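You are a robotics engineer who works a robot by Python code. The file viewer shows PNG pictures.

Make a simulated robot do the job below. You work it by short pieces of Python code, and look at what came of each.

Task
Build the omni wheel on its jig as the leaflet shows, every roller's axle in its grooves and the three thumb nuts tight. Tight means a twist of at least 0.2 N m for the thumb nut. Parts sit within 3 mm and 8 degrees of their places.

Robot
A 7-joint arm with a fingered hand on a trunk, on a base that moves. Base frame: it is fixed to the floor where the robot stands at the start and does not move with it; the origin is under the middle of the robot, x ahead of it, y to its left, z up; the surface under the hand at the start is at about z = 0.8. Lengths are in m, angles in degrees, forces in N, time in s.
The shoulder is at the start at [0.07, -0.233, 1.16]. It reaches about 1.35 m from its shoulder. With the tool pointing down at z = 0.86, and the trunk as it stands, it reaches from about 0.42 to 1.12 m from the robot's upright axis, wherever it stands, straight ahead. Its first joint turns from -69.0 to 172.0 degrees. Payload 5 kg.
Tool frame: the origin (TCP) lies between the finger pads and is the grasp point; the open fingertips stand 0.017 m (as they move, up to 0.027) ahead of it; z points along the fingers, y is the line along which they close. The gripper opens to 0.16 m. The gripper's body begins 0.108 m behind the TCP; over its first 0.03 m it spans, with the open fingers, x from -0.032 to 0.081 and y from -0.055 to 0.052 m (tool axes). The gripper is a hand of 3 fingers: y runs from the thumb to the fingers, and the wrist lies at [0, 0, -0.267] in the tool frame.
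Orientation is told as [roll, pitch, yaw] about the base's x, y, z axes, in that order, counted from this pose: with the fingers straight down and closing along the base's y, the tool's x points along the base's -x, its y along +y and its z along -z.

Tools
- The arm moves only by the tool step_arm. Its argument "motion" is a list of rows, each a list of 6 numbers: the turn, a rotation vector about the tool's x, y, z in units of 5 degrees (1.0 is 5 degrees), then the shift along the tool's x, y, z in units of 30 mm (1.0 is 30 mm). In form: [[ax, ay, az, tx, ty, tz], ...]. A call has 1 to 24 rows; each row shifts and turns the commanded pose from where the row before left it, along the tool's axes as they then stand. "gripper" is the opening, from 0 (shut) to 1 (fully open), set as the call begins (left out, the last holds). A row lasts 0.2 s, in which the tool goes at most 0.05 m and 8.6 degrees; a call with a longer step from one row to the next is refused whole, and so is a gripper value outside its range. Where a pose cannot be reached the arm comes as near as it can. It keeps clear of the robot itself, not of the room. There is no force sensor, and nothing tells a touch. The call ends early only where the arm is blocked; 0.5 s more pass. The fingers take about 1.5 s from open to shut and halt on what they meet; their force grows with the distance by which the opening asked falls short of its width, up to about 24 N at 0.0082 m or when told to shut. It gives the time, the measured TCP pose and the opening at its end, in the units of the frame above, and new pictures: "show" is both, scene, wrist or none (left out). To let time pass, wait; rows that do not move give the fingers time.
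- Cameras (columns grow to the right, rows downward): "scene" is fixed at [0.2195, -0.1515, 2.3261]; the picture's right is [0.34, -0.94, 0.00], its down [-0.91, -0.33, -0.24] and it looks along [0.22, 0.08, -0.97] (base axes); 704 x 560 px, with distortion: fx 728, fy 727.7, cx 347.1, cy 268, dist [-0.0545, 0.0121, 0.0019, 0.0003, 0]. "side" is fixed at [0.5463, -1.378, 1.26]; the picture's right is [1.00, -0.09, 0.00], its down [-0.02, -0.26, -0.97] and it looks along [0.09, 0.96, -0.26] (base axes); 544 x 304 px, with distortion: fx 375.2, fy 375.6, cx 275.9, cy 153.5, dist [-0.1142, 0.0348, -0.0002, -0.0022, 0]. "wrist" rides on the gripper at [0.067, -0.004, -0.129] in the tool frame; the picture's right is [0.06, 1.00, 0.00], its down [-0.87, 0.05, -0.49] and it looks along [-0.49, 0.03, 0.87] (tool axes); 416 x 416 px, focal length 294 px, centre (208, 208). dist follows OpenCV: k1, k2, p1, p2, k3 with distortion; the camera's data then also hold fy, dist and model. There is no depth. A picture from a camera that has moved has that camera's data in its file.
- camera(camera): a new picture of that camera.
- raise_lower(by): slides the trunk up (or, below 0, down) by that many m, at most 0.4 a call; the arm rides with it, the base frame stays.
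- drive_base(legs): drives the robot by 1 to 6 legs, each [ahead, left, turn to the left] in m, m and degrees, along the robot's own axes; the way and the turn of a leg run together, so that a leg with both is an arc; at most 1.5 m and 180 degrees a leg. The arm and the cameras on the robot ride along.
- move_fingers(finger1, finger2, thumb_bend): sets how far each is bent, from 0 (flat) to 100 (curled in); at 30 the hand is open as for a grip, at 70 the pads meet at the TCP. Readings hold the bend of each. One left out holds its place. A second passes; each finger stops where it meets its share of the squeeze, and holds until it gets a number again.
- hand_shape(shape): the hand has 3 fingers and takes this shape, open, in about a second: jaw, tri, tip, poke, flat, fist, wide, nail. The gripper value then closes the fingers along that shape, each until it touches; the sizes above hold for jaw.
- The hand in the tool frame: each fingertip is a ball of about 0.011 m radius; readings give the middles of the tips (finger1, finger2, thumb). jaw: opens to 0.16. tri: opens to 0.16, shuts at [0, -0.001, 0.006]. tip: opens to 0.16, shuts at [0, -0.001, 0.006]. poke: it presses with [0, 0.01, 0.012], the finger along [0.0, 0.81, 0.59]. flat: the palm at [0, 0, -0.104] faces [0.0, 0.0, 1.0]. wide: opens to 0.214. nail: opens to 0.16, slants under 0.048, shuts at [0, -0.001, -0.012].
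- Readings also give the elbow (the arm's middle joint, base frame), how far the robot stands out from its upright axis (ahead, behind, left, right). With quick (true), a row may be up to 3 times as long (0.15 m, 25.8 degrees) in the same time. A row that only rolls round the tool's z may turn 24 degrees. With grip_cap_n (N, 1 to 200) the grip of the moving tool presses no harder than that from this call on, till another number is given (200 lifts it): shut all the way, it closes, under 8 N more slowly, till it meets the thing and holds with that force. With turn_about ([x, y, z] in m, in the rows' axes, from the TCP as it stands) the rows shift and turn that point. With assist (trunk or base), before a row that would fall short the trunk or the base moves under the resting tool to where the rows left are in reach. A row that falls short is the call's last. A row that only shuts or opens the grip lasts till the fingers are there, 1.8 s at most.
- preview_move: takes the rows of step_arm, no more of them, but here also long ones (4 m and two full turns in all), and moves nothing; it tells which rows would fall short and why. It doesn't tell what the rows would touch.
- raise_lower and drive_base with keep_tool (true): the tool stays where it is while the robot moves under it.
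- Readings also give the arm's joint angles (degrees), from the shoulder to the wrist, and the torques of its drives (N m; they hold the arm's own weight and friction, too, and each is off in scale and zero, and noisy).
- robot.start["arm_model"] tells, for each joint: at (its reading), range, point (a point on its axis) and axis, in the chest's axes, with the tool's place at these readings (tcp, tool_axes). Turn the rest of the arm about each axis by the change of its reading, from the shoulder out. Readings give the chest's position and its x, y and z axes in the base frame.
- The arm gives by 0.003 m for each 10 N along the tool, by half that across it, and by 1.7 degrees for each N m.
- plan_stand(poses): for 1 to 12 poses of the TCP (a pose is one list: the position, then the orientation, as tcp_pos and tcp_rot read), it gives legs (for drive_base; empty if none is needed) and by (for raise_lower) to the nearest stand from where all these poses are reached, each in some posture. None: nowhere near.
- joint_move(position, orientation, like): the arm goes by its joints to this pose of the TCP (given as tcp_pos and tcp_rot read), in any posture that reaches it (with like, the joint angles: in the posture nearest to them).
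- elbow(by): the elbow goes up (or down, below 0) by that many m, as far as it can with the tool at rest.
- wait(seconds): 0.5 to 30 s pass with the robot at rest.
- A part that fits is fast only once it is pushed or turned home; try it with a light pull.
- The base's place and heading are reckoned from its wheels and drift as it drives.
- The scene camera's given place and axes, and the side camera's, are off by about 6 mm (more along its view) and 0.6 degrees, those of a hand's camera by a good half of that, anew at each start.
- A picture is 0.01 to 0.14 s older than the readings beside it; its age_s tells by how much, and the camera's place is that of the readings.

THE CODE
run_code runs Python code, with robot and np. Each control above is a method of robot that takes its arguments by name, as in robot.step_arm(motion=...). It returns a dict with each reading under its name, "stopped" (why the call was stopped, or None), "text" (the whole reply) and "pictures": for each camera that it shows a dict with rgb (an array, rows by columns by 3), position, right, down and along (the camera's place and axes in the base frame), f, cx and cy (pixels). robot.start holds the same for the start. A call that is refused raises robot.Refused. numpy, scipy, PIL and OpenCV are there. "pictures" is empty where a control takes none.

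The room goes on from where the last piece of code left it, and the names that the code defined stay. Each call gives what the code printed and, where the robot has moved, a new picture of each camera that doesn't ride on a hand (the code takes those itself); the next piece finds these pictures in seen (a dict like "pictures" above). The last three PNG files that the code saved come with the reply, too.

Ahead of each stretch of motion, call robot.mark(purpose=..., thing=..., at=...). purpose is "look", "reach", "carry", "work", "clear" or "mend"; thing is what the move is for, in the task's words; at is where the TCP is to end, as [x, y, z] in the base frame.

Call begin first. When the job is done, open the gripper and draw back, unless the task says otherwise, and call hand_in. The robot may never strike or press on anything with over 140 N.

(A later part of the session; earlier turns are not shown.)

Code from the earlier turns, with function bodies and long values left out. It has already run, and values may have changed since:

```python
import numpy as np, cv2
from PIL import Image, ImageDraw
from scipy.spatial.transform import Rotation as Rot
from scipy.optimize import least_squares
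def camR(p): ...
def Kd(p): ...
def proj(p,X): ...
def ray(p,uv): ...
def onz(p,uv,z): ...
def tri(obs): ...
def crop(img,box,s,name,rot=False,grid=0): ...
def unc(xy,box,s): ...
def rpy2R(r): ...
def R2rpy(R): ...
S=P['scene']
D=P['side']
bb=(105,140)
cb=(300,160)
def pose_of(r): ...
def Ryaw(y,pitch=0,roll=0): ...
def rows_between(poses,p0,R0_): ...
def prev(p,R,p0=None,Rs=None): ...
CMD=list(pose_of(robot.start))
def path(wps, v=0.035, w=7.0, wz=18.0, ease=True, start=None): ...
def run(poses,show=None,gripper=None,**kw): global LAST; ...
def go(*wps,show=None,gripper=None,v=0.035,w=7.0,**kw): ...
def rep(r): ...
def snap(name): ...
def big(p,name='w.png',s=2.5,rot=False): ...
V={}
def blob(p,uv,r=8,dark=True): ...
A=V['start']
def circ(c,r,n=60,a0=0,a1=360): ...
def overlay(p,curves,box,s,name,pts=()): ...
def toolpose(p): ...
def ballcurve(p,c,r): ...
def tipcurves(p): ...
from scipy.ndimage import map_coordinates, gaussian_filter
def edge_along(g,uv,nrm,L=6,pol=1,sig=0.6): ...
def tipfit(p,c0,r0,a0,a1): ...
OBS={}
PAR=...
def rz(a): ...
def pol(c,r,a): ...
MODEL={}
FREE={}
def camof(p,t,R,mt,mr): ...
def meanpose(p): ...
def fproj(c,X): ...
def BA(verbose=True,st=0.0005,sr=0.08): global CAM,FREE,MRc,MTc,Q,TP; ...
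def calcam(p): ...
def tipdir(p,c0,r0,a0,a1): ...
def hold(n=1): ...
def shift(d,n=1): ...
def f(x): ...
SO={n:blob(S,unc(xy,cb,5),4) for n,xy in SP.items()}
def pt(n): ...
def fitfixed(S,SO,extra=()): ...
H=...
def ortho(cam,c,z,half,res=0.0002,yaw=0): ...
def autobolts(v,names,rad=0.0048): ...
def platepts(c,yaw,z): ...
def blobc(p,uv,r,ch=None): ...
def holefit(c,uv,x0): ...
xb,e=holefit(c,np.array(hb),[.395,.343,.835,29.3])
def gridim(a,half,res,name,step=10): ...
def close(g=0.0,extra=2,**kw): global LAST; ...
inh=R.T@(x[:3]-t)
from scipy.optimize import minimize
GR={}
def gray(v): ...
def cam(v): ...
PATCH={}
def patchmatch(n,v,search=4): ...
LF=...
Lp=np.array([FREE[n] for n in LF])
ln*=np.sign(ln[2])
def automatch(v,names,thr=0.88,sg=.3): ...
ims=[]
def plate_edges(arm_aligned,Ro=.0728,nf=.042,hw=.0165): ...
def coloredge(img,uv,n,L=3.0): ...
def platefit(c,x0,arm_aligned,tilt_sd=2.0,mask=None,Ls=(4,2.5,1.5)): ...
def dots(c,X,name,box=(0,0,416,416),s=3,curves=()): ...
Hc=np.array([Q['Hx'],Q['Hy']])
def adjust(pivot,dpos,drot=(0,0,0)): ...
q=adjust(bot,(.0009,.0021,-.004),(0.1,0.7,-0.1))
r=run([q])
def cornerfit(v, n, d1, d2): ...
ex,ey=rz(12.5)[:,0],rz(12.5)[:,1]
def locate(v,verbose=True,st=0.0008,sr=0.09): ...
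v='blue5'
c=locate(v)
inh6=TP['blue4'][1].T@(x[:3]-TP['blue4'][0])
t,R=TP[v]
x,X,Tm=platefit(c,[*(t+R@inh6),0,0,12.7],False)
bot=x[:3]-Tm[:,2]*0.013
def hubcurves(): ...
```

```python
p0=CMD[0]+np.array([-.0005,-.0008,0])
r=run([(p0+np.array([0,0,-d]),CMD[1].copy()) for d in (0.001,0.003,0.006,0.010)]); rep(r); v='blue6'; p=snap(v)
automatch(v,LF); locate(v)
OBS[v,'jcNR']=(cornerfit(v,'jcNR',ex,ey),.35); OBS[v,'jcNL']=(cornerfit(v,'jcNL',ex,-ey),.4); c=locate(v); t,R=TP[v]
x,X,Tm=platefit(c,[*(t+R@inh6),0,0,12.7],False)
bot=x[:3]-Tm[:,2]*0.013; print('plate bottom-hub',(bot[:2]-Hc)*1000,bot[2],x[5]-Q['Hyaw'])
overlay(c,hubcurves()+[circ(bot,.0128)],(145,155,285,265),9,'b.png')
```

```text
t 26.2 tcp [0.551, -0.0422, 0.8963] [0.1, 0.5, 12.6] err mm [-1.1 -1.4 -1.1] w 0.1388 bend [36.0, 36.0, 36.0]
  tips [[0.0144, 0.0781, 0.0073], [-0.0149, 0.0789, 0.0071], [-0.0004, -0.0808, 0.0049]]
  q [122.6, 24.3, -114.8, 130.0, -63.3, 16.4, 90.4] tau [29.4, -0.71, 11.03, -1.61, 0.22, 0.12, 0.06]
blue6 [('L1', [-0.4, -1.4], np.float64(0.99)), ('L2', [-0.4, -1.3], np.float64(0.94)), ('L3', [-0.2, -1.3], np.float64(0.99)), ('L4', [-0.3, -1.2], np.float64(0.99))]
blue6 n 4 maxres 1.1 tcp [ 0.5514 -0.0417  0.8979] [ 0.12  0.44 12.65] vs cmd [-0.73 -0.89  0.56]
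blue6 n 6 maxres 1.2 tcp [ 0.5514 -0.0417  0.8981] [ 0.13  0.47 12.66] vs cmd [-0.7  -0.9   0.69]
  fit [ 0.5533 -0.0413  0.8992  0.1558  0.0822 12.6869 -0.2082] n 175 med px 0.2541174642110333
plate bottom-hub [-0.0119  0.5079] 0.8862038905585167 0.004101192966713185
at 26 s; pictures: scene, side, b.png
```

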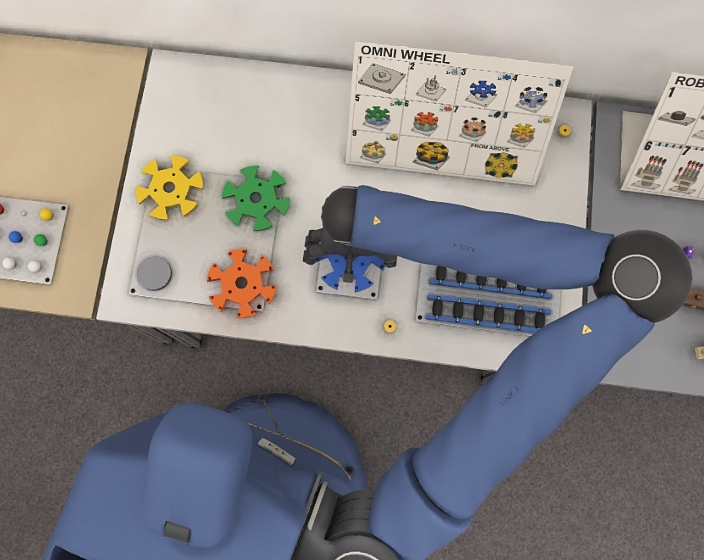

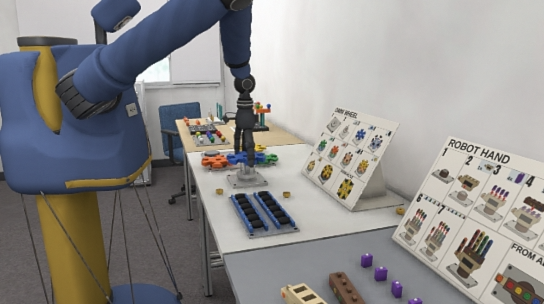

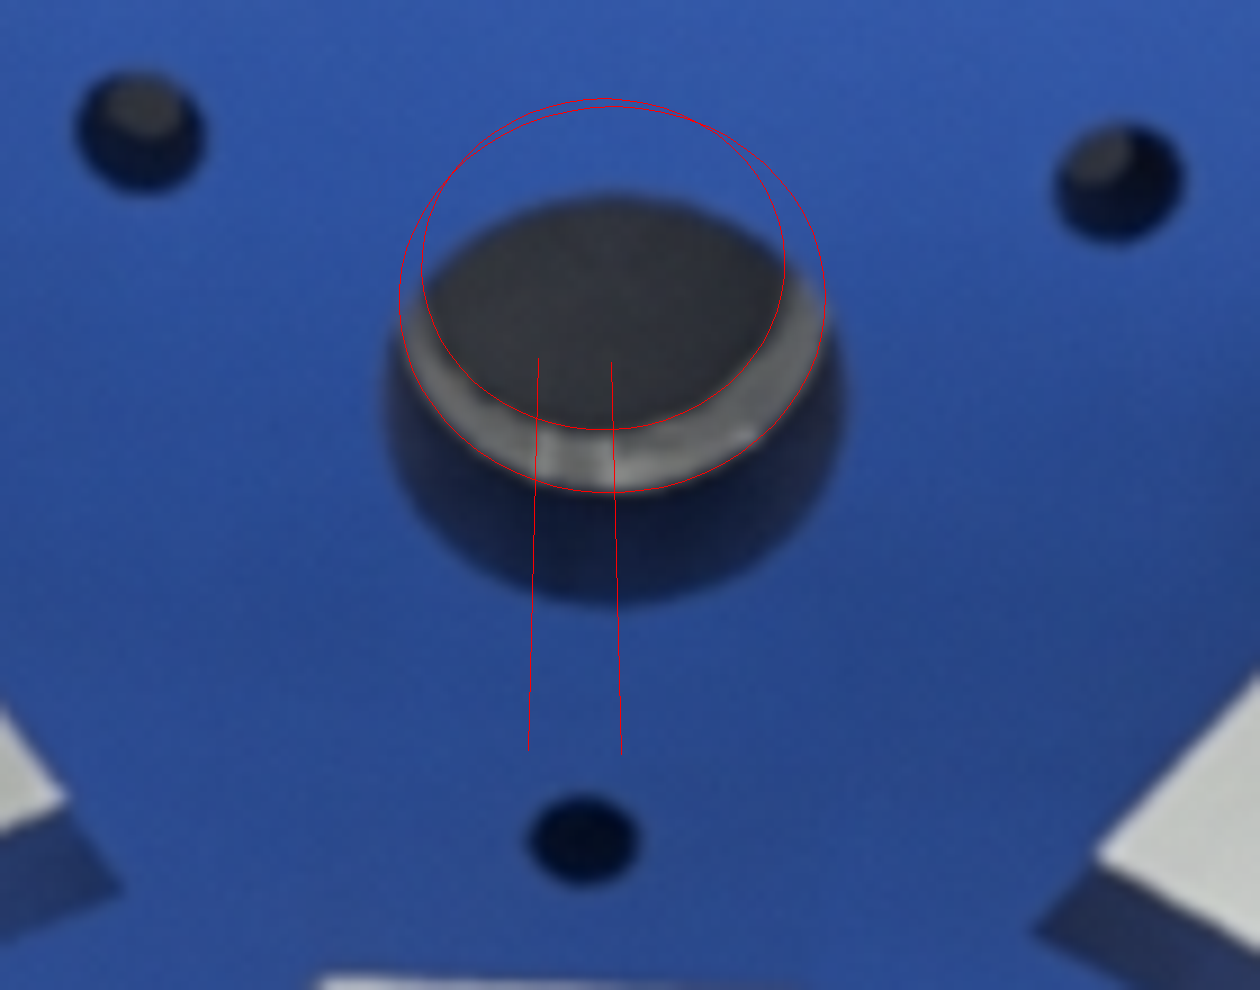

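```python
p0=CMD[0]+np.array([0,-.0003,0])
r=run([(p0+np.array([0,0,-d]),CMD[1].copy()) for d in (0.004,0.009,0.016,0.025,0.034,0.042,0.048,0.052,0.053)]); rep(r); v='blue7'; p=snap(v)
c=calcam(p); t,R=meanpose(p)
x,X,Tm=platefit(c,[*(t+R@inh6),0,0,12.7],False)
dots(c,X,'a.png')
```

```text
t 28.2 tcp [0.551, -0.0403, 0.8471] [0.0, 0.4, 12.7] err mm [-1.1  0.8  2.7] w 0.1384 bend [36.0, 36.0, 36.0]
  tips [[0.0144, 0.0781, 0.0073], [-0.0149, 0.0789, 0.0071], [-0.0001, -0.0822, 0.0051]]
  q [118.3, 23.1, -117.0, 129.7, -62.4, 11.0, 90.3] tau [26.35, -2.07, 9.42, -0.84, 0.32, -0.58, -0.03]
  fit [ 0.553  -0.0402  0.8494 -0.0537 -0.183  12.8597 -0.4226] n 149 med px 0.18551684972426488
at 28 s; pictures: scene, side, a.png
```

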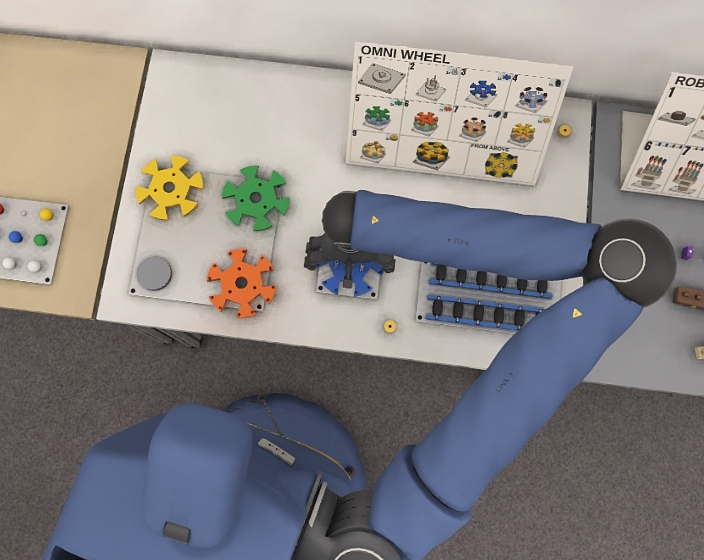

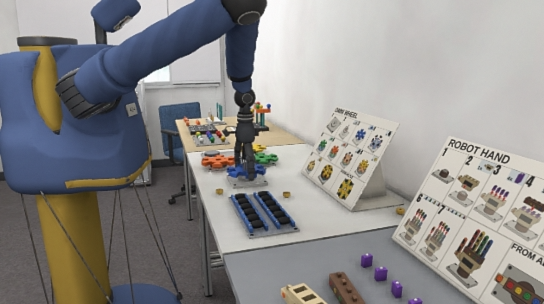

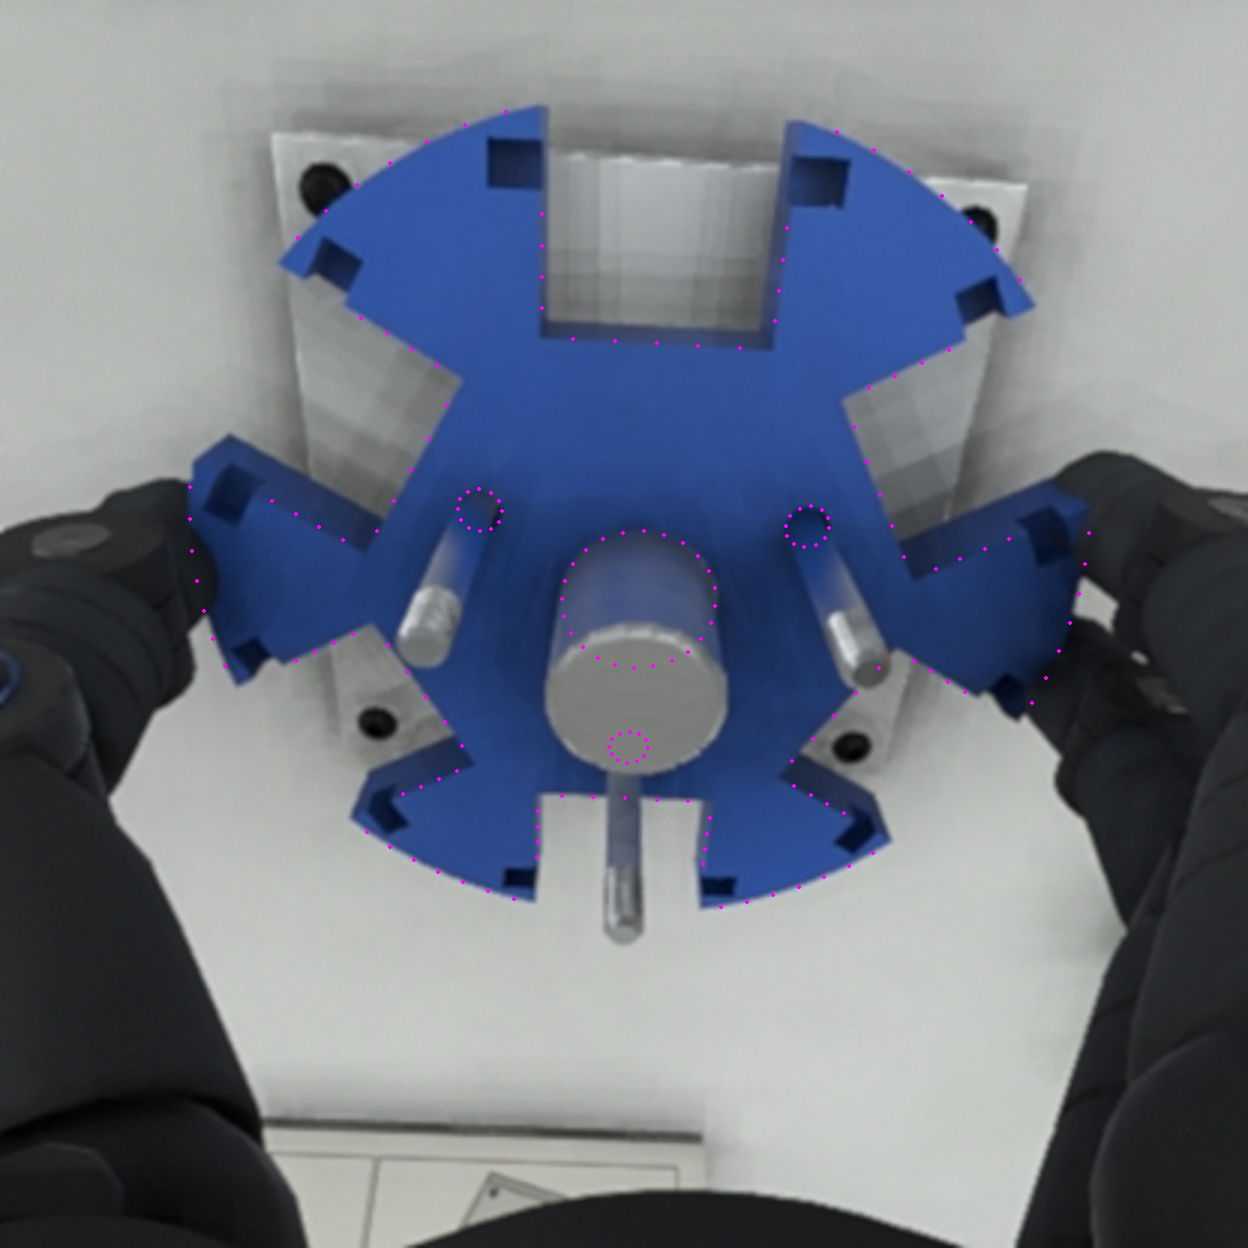

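```python
v='blue7'; autobolts(v,['jFR','jFL']); automatch(v,['L4']); locate(v)
OBS[v,'jcNR']=(cornerfit(v,'jcNR',ex,ey),.35); OBS[v,'jcNL']=(cornerfit(v,'jcNL',ex,-ey),.4); c=locate(v)
x,X,Tm=platefit(c,x[:6],False,mask=lambda P_,uv:np.linalg.norm(P_,axis=1)>.036)
xblue=x.copy()
EX=[(X_,blob(S,unc(h,bb,6),3)) for X_,h in zip(platepts(xb[:2],xb[3],xb[2]),H['blue'])]
Sc=fitfixed(S,SO,EX)
RB=[blob(S,unc(u,cb,5),4) for u in [(629,507),(600,787),(1284,588),(1267,870)]]
X=onz(Sc,RB,FREE['rkFL'][2]); print(X,FREE['rkFL']); rc=X.mean(0); ryaw=np.degrees(np.arctan2(*((X[0]+X[1]-X[2]-X[3])[1::-1])))-90; print(rc,ryaw)
gridim(ortho(Sc,rc,0.82,0.16,res=0.00025,yaw=ryaw)[300:980],0.16,0.00025,None).save('a.png')
Image.fromarray(ortho(Sc,rc,0.82,0.16,res=0.00025,yaw=ryaw)[300:980]).save('a.png')
crop(A['rgb'],(40,0,180,75),10,'b.png',grid=10)
crop(D['rgb'],(220,180,310,245),14,'c.png',grid=10)
```

```text
blue7 [('jFR', array([ 1.2, -0.6])), ('jFL', array([-1.9,  2.9]))]
blue7 [('L4', [0.8, -0.9], np.float64(0.98))]
blue7 n 3 maxres 7.7 tcp [ 0.5488 -0.0408  0.8497] [-0.08  0.39 12.69] vs cmd [-3.28  0.31  5.28]
blue7 n 5 maxres 10.3 tcp [ 0.5481 -0.0412  0.8488] [-0.11  0.16 12.79] vs cmd [-3.96 -0.08  4.39]
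  fit [ 0.5499 -0.041   0.8506 -0.136  -0.4925 12.9936 -0.4601] n 113 med px 0.1373145313069103
[ 0.0087 -0.526  -1.4117  1.5893 -0.0692  0.0715] 2.0112008819897937
[[ 0.6182 -0.1905  0.8059]
 [ 0.4992 -0.2168  0.8059]
 [ 0.6792 -0.4648  0.8059]
 [ 0.5603 -0.4914  0.8059]] [ 0.6184 -0.1901  0.8059]
[ 0.5892 -0.3409  0.8059] 12.550235660628829
at 28 s; pictures: a.png, b.png, c.png
```

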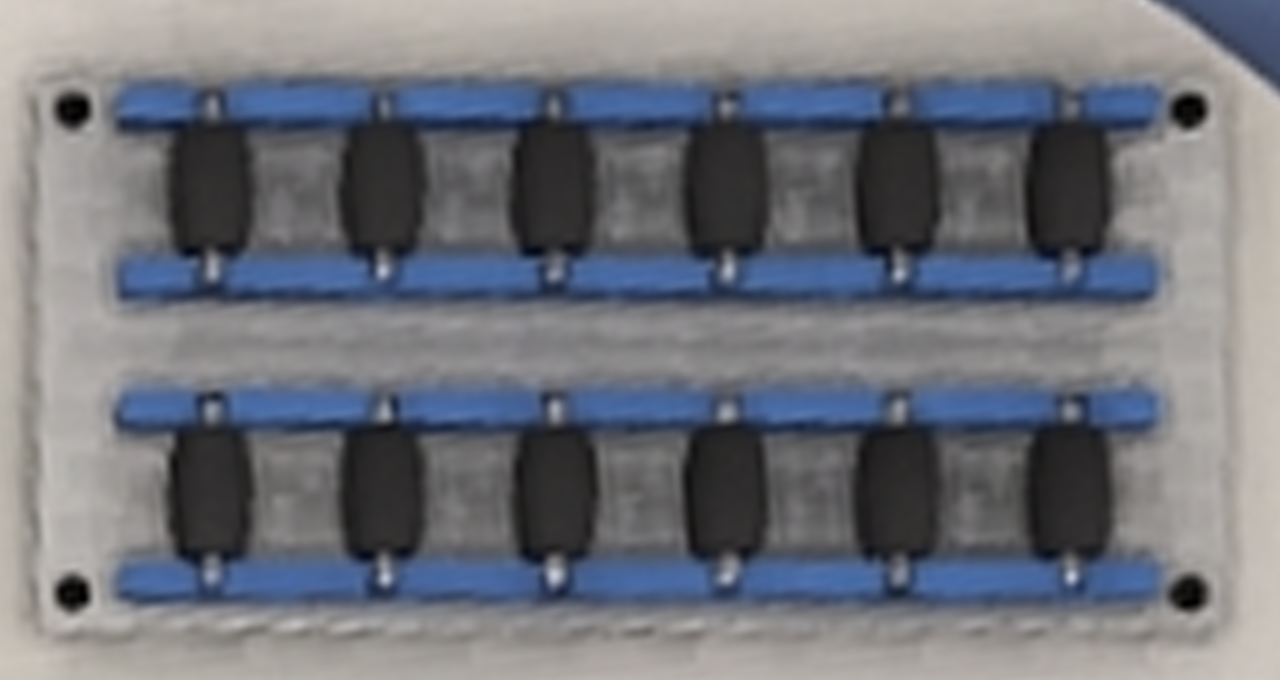

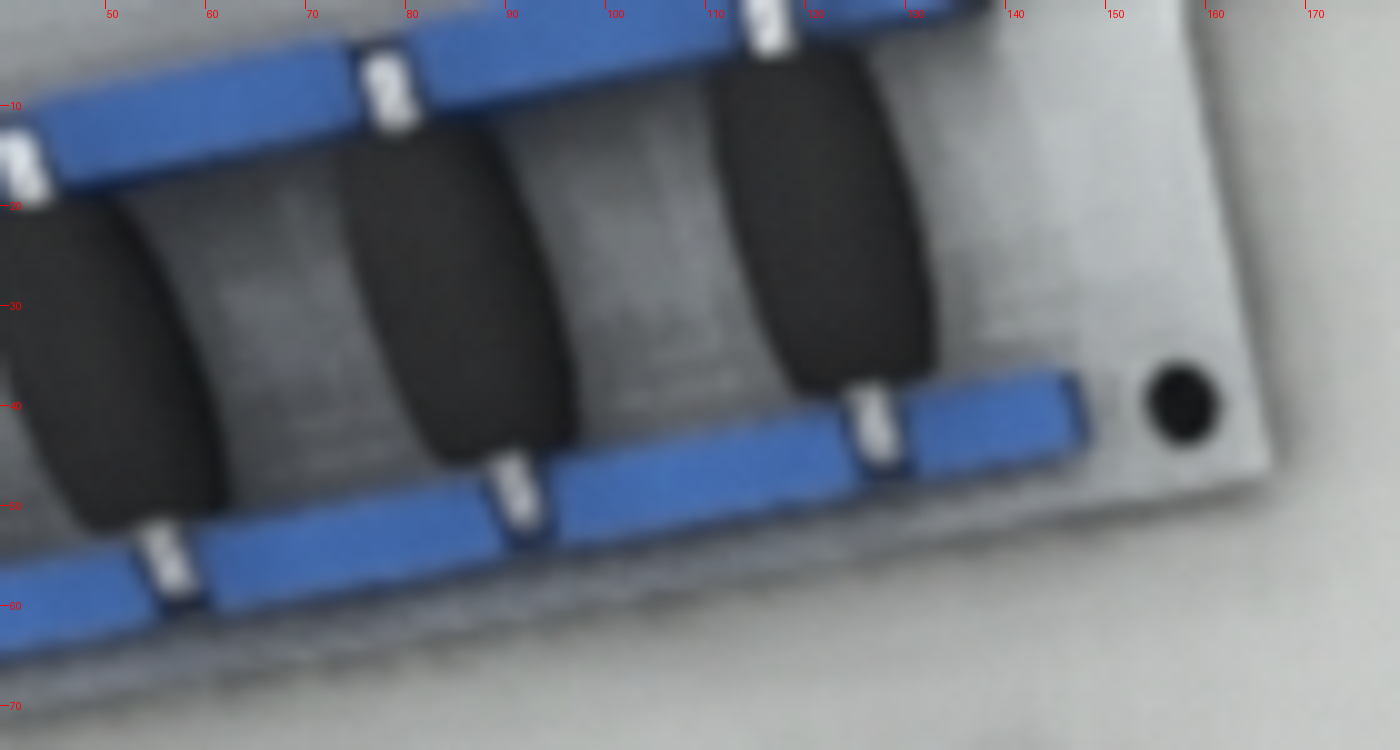

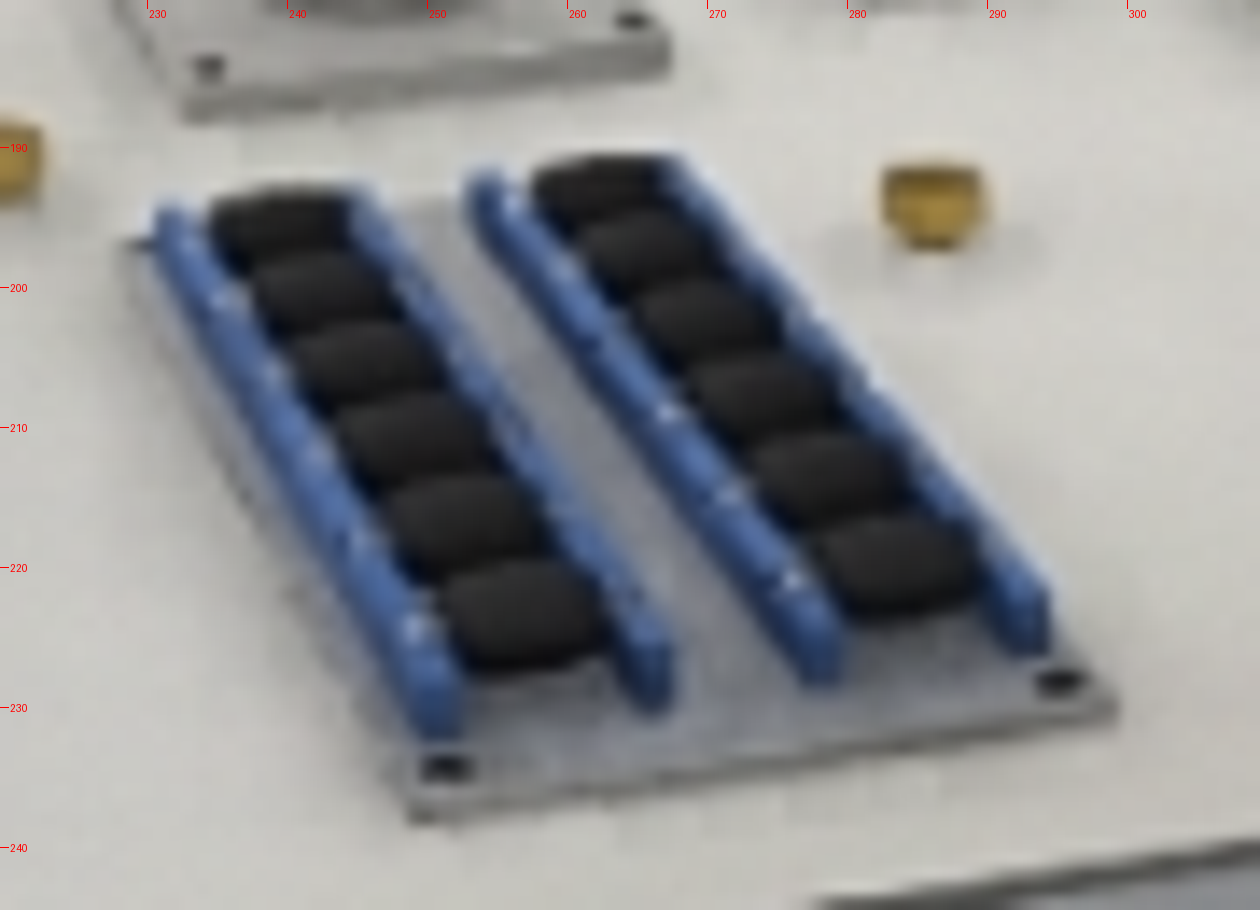

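```python
v='blue7'; OBS[v,'jFR']=(blobc(V[v],unc((377,722),(0,0),3),8),.35); OBS[v,'jFL']=(blobc(V[v],unc((851,747),(0,0),3),8),.35); CAM.pop(v)
OBS[v,'jcNR']=(cornerfit(v,'jcNR',ex,ey),.35); OBS[v,'jcNL']=(cornerfit(v,'jcNL',ex,-ey),.4); c=locate(v)
robot.mark(purpose='clear',thing='blue plate',at=[0.552,-0.041,0.925])
ps=shift((0,0,0.002))
r=run(ps*3+path([((0.552,-0.041,0.925),Ryaw(12.6))],v=0.03,start=ps[0]),gripper=1.0)
rep(r); v='blue8'; p=snap(v)
r=robot.hand_shape(shape='tip'); LAST=r; rep(r)
automatch(v,LF); locate(v)
OBS[v,'jcNR']=(cornerfit(v,'jcNR',ex,ey),.35); OBS[v,'jcNL']=(cornerfit(v,'jcNL',ex,-ey),.4); c=locate(v)
x,X,Tm=platefit(c,[*Hc,0.8485,0,0,12.7],False,mask=lambda P_,uv:np.linalg.norm(P_,axis=1)>.036); xblue=x.copy()
dots(c,X,'a.png'); big(snap('tip0'),'b.png',2)
```

```text
blue7 n 5 maxres 1.7 tcp [ 0.5514 -0.0409  0.848 ] [ 0.03  0.34 12.68] vs cmd [-0.66  0.28  3.65]
t 30.0 tcp [0.551, -0.0412, 0.9242] [0.0, -0.1, 12.7] err mm [-1.  -0.2 -0.8] w 0.1599 bend [30.0, 30.0, 30.0]
  tips [[0.0154, 0.0898, 0.0076], [-0.0151, 0.0906, 0.007], [0.0001, -0.0923, 0.005]]
  q [124.8, 24.9, -113.5, 130.1, -64.1, 18.8, 90.3] tau [26.91, -1.65, 11.02, -2.99, 0.21, 0.15, -0.04]
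t 30.9 tcp [0.551, -0.0411, 0.9237] [0.0, 0.0, 12.7] err mm [-1.  -0.1 -1.3] w 0.1599 bend [30.0, 30.0, 30.0]
  tips [[0.0154, 0.0898, 0.0076], [-0.0151, 0.0906, 0.007], [0.0001, -0.0923, 0.005]]
  q [124.8, 24.8, -113.5, 130.1, -64.1, 18.8, 90.4] tau [26.97, -1.7, 10.18, -2.05, 0.13, 0.07, 0.01]
blue8 [('L1', [0.5, -0.2], np.float64(0.99)), ('L2', [0.6, -0.0], np.float64(0.94)), ('L3', [0.7, -0.3], np.float64(1.0)), ('L4', [0.6, -0.1], np.float64(1.0))]
blue8 n 4 maxres 0.7 tcp [ 0.5509 -0.0417  0.9246] [ 0.04 -0.08 12.71] vs cmd [-1.08 -0.72 -0.4 ]
blue8 n 6 maxres 0.8 tcp [ 0.5512 -0.0418  0.9244] [ 0.03 -0.08 12.73] vs cmd [-0.81 -0.81 -0.57]
  fit [ 0.5533 -0.041   0.85    0.0558 -0.3336 12.8528 -0.2941] n 119 med px 0.1266228106375949
at 31 s; pictures: scene, side, a.png, b.png
```

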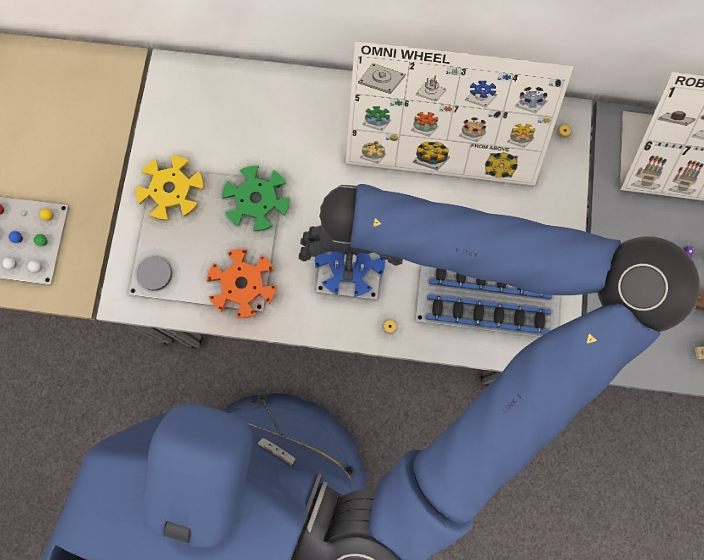

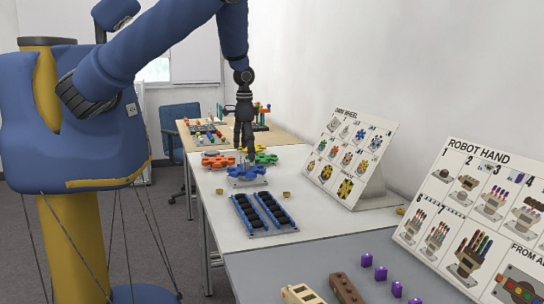

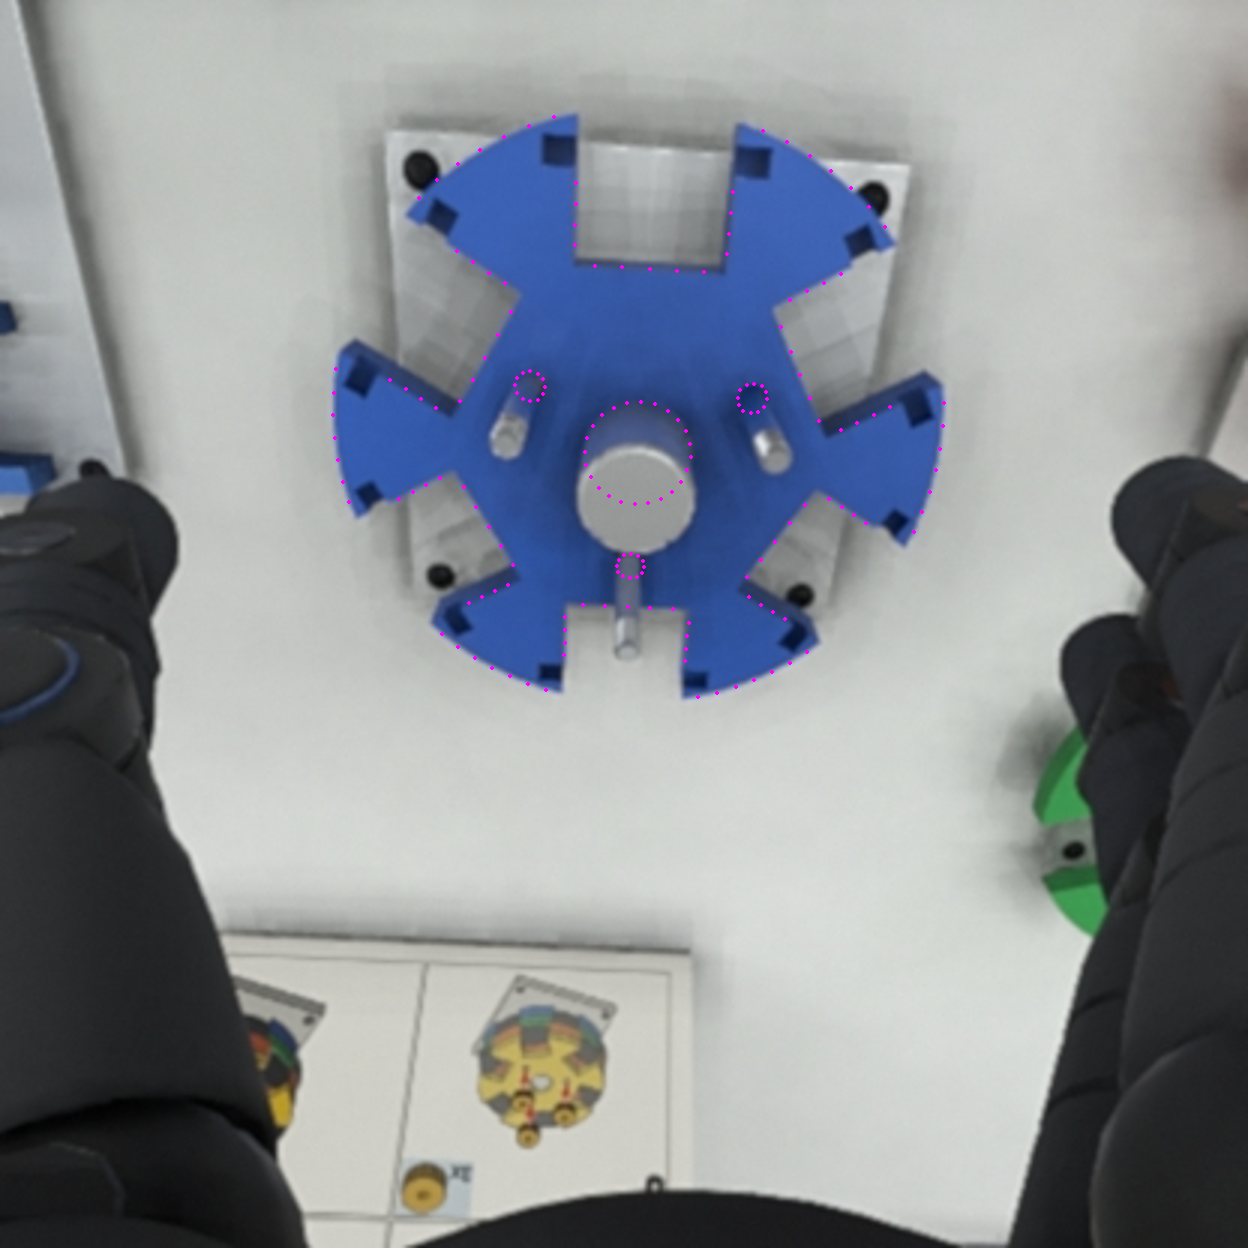

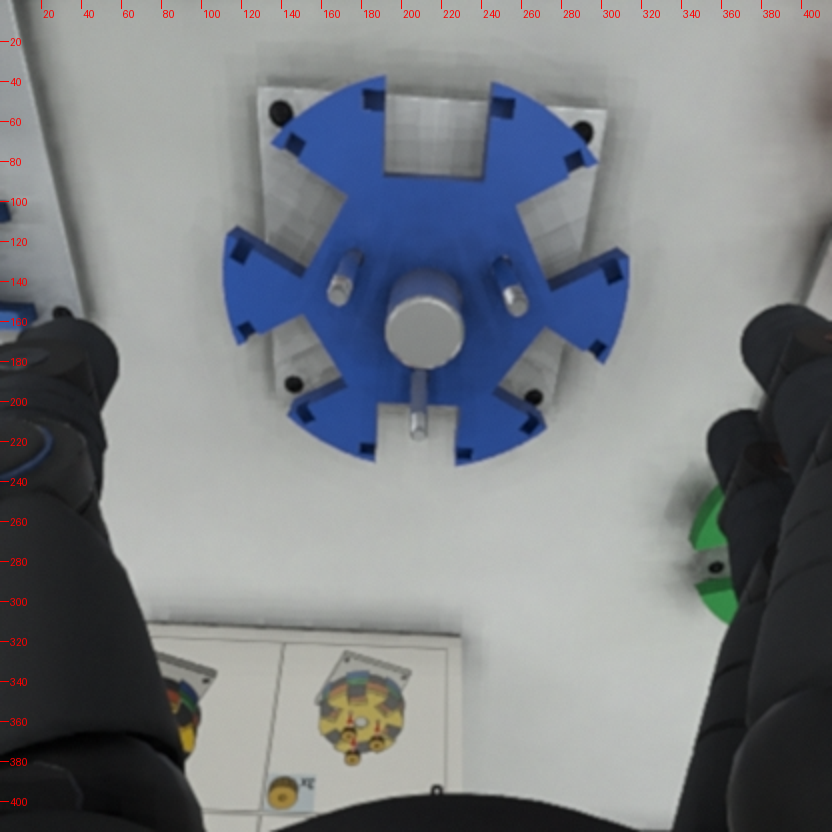

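```python
def rk(a,b,z=0): return np.array([rc[0],rc[1],z])+rz(ryaw)@np.array([a,b,0])
robot.mark(purpose='reach',thing='roller',at=[float(u) for u in rk(-.038,-.1075,0.828)])
r=go((rk(-.038,0.0,0.925),Ryaw(12.55)),v=0.045,gripper=0.22); rep(r); p=snap('rack1')
r=go((rk(-.038,-.09,0.895),Ryaw(12.55)),(rk(-.038,-.1075,0.865),Ryaw(12.55)),v=0.04); rep(r); p=snap('rack2')
big(V['rack1'],'a.png',3); big(p,'b.png',3)
```

```text
t 33.0 tcp [0.552, -0.3499, 0.9247] [0.2, 0.0, 12.7] err mm [-0.1 -0.8 -0.3] w 0.0429 bend [61.0, 60.0, 58.0]
  tips [[0.015, 0.0289, 0.0064], [-0.0152, 0.0303, 0.0067], [-0.0001, -0.0374, 0.0048]]
  q [134.5, 58.5, -127.6, 133.0, -76.6, 16.9, 56.4] tau [19.68, -13.39, 11.51, -1.18, 0.04, -0.05, -0.04]
t 34.6 tcp [0.5747, -0.4554, 0.8655] [0.0, 0.0, 12.7] err mm [-0.8 -1.3  0.5] w 0.0349 bend [62.0, 61.0, 61.0]
  tips [[0.0156, 0.0274, 0.0061], [-0.0156, 0.0282, 0.0069], [0.0003, -0.0288, 0.0053]]
  q [133.7, 66.7, -134.7, 125.4, -78.1, 10.6, 40.6] tau [18.8, -17.09, 12.99, 0.18, 0.05, 0.1, -0.07]
at 35 s; pictures: scene, side, a.png, b.png
```

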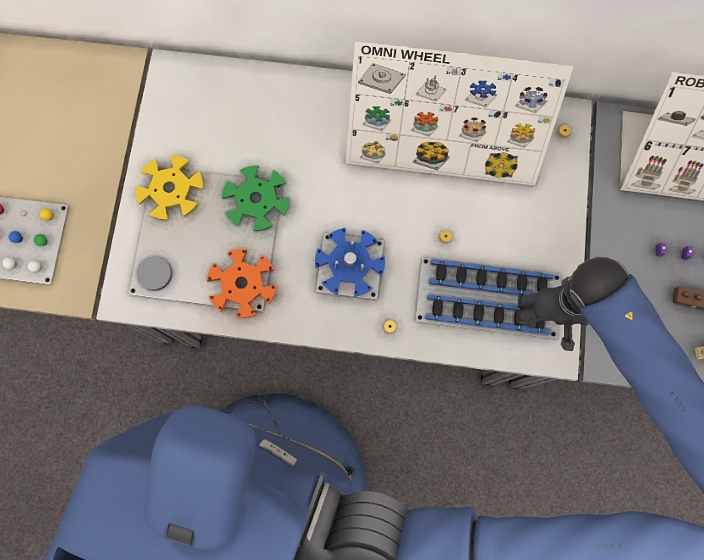

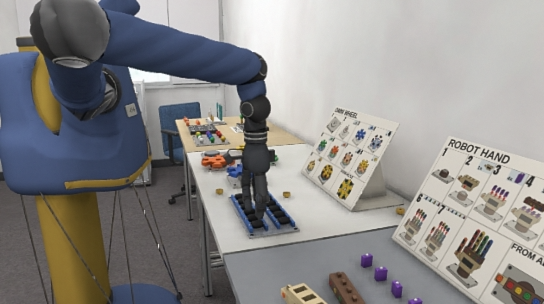

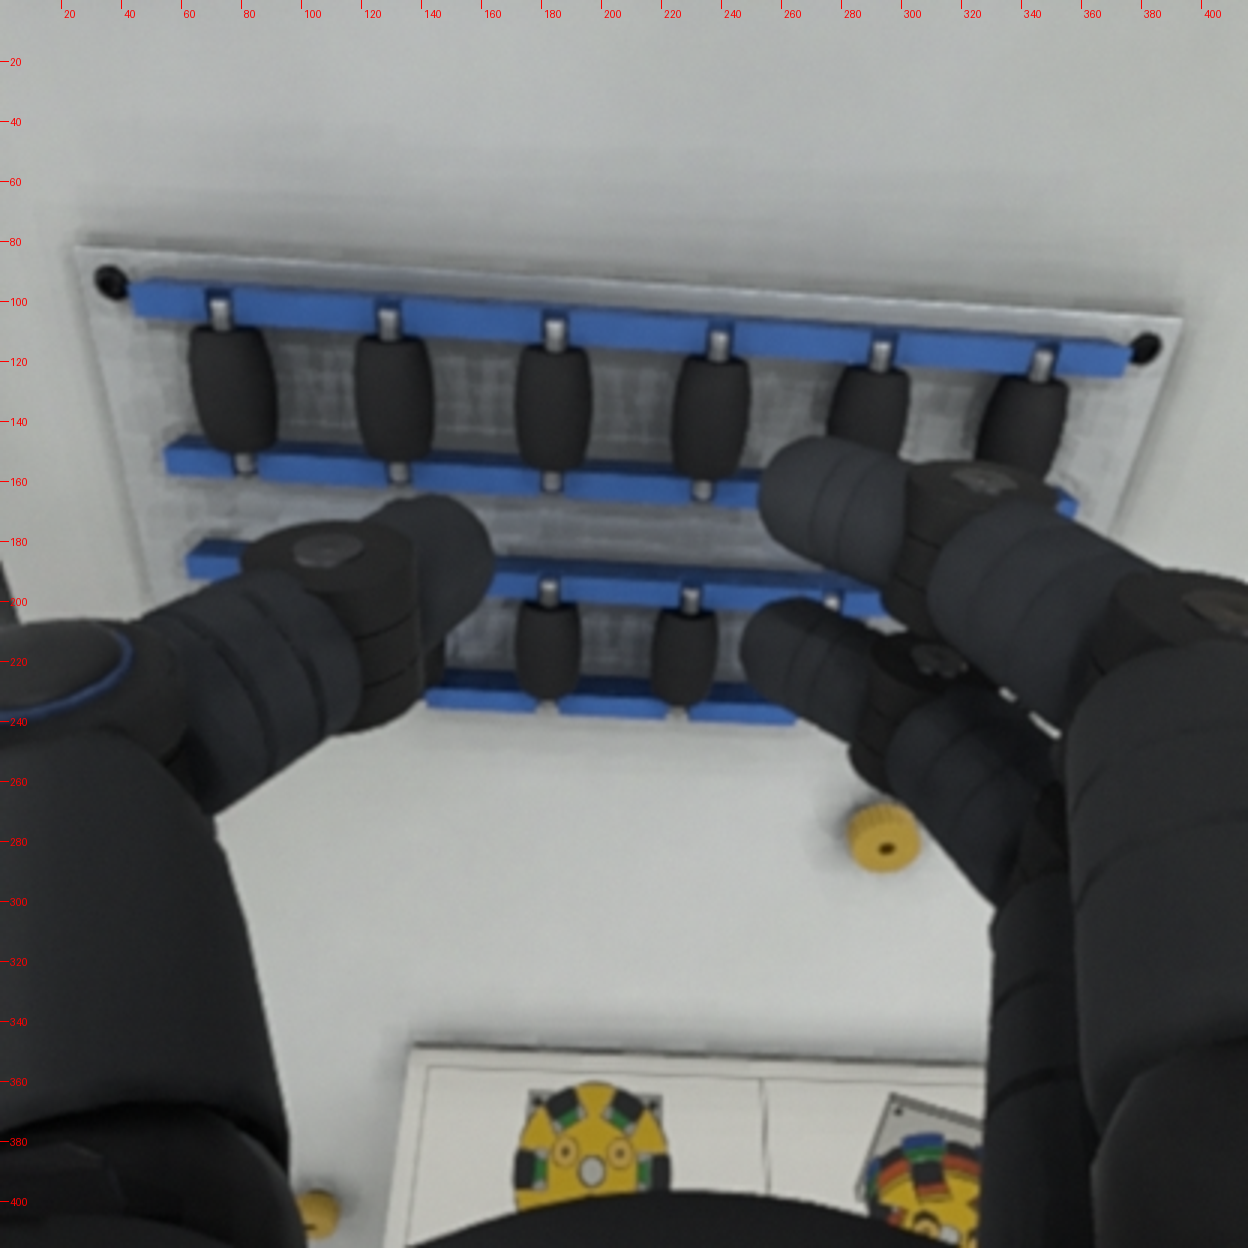

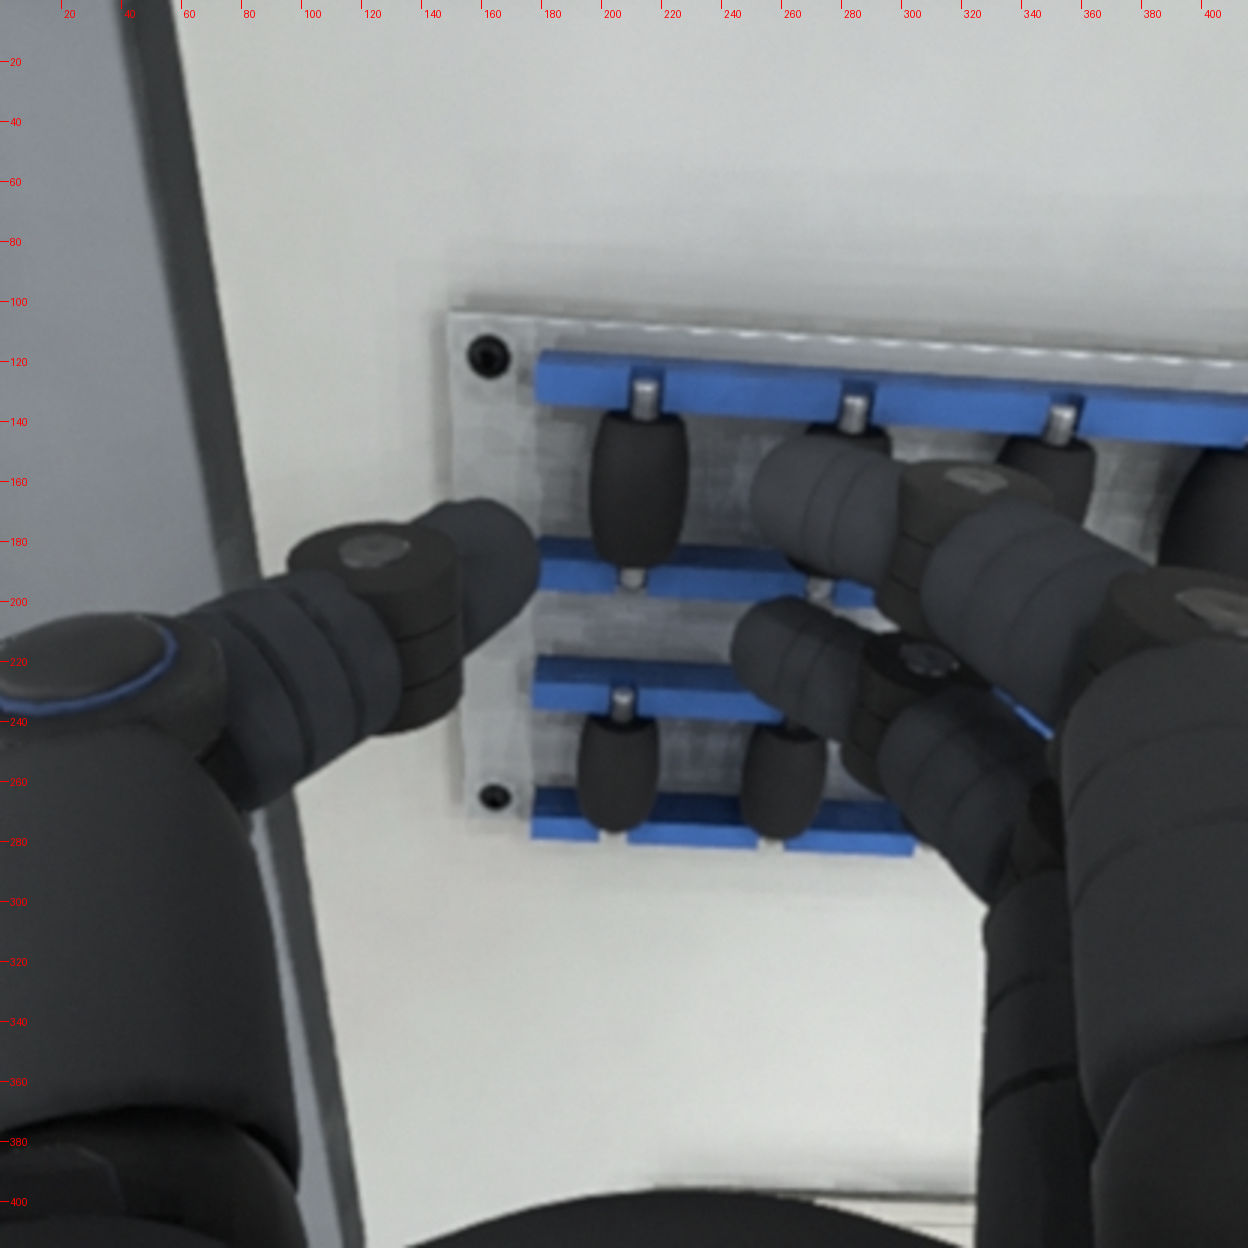

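```python
PAR.update(rx=(rc[0],.003),ry=(rc[1],.003),rzb=(0.806,.003),ryaw=(12.55,1),ra=(0.061,.002),rb=(0.1405,.003))
FREE.pop('rkFL')
def rkq(q,a,b,z): return np.array([q['rx'],q['ry'],z])+rz(q['ryaw'])@np.array([a,b,0])
for n,(a,b) in dict(rkFR=(1,-1),rkFL=(1,1),rkNL=(-1,1),rkNR=(-1,-1)).items(): MODEL[n]=(lambda q,a=a,b=b: rkq(q,a*q['ra'],b*q['rb'],q['rzb']))
u3=lambda x,y: unc((x,y),(0,0),3)
OBS['rack1','rkNR']=(blobc(V['rack1'],u3(111,283),9),.35); OBS['rack1','rkNL']=(blobc(V['rack1'],u3(1144,348),9),.35)
OBS['rack2','rkNR']=(blobc(V['rack2'],u3(489,357),11),.25); OBS['rack2','rkFR']=(blobc(V['rack2'],u3(495,797),8),.25)
OBS['start','nutA']=(blob(V['start'],(140.2,97.9),4),.3); OBS['rack1','nutA']=(blob(V['rack1'],u3(887,848),5),.3)
s=BA(st=0.0007)
print(FREE['nutA'])
c=CAM['rack2']; t,R=TP['rack2']
def tooldir(c,R,u): return R.T@ray(c,u)[0]
d1=tooldir(c,R,u3(975,480)); d2=tooldir(c,R,u3(930,658))
ab=np.linalg.lstsq(np.c_[d1,-d2],np.array([.03,0,0]),rcond=None)[0]; print('finger knuckle cap',MTc+d1*ab[0],MTc+d2*ab[1])
for nm,u,xx in [('th DIP',u3(375,549),.014),('th PIP',u3(70,657),.017),('f1 PIP',u3(1225,612),.029)]:
    d=tooldir(c,R,u); print(nm,MTc+d*(xx-MTc[0])/d[0])
crop(V['rack2']['rgb'],(145,100,305,290),7,'a.png',grid=10)
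crop(V['rack1']['rgb'],(20,75,150,200),9,'b.png',grid=10)
crop(seen['side']['rgb'],(225,140,305,240),12,'c.png')
```

```text
mount mm [ 0.5125 -2.0493 -2.1509] [0.4287 0.4962 0.6336] deg [ 0.2305  0.3575 -0.1074] [0.0929 0.1153 0.0899] cost 30.992969925988174 364
{'jx': (np.float64(0.5537), np.float64(0.0004)), 'jy': (np.float64(-0.0416), np.float64(0.0004)), 'jz': (np.float64(0.8109), np.float64(0.0009)), 'jyaw': (np.float64(12.5327), np.float64(0.1052)), 'jb': (np.float64(0.0561), np.float64(0.0002)), 'hx': (np.float64(0.6997), np.float64(0.0006)), 'hy': (np.float64(0.0), np.float64(0.0005)), 'hyaw': (np.float64(5.1704), np.float64(0.2528)), 'hr': (np.float64(0.0299), np.float64(0.0002)), 'hs': (np.float64(0.8684), np.float64(0.0009)), 'hp': (np.float64(0.8558), np.float64(0.001)), 'Hx': (np.float64(0.5533), np.float64(0.0005)), 'Hy': (np.float64(-0.0418), np.float64(0.0004)), 'Hyaw': (np.float64(12.7105), np.float64(0.2517)), 'Hdz': (np.float64(0.0251), np.float64(0.0006)), 'rx': (np.float64(0.5895), np.float64(0.0006)), 'ry': (np.float64(-0.3414), np.float64(0.0005)), 'rzb': (np.float64(0.8053), np.float64(0.0008)), 'ryaw': (np.float64(12.5378), np.float64(0.1098)), 'ra': (np.float64(0.0613), np.float64(0.0002)), 'rb': (np.float64(0.1413), np.float64(0.0003))}
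[ 0.6841 -0.213   0.8136]
finger knuckle cap [ 0.0258  0.0462 -0.0108] [-0.0042  0.0466 -0.011 ]
th DIP [ 0.014  -0.0382 -0.0197]
th PIP [ 0.017  -0.06   -0.0551]
f1 PIP [ 0.029   0.0551 -0.0549]
at 35 s; pictures: a.png, b.png, c.png
```

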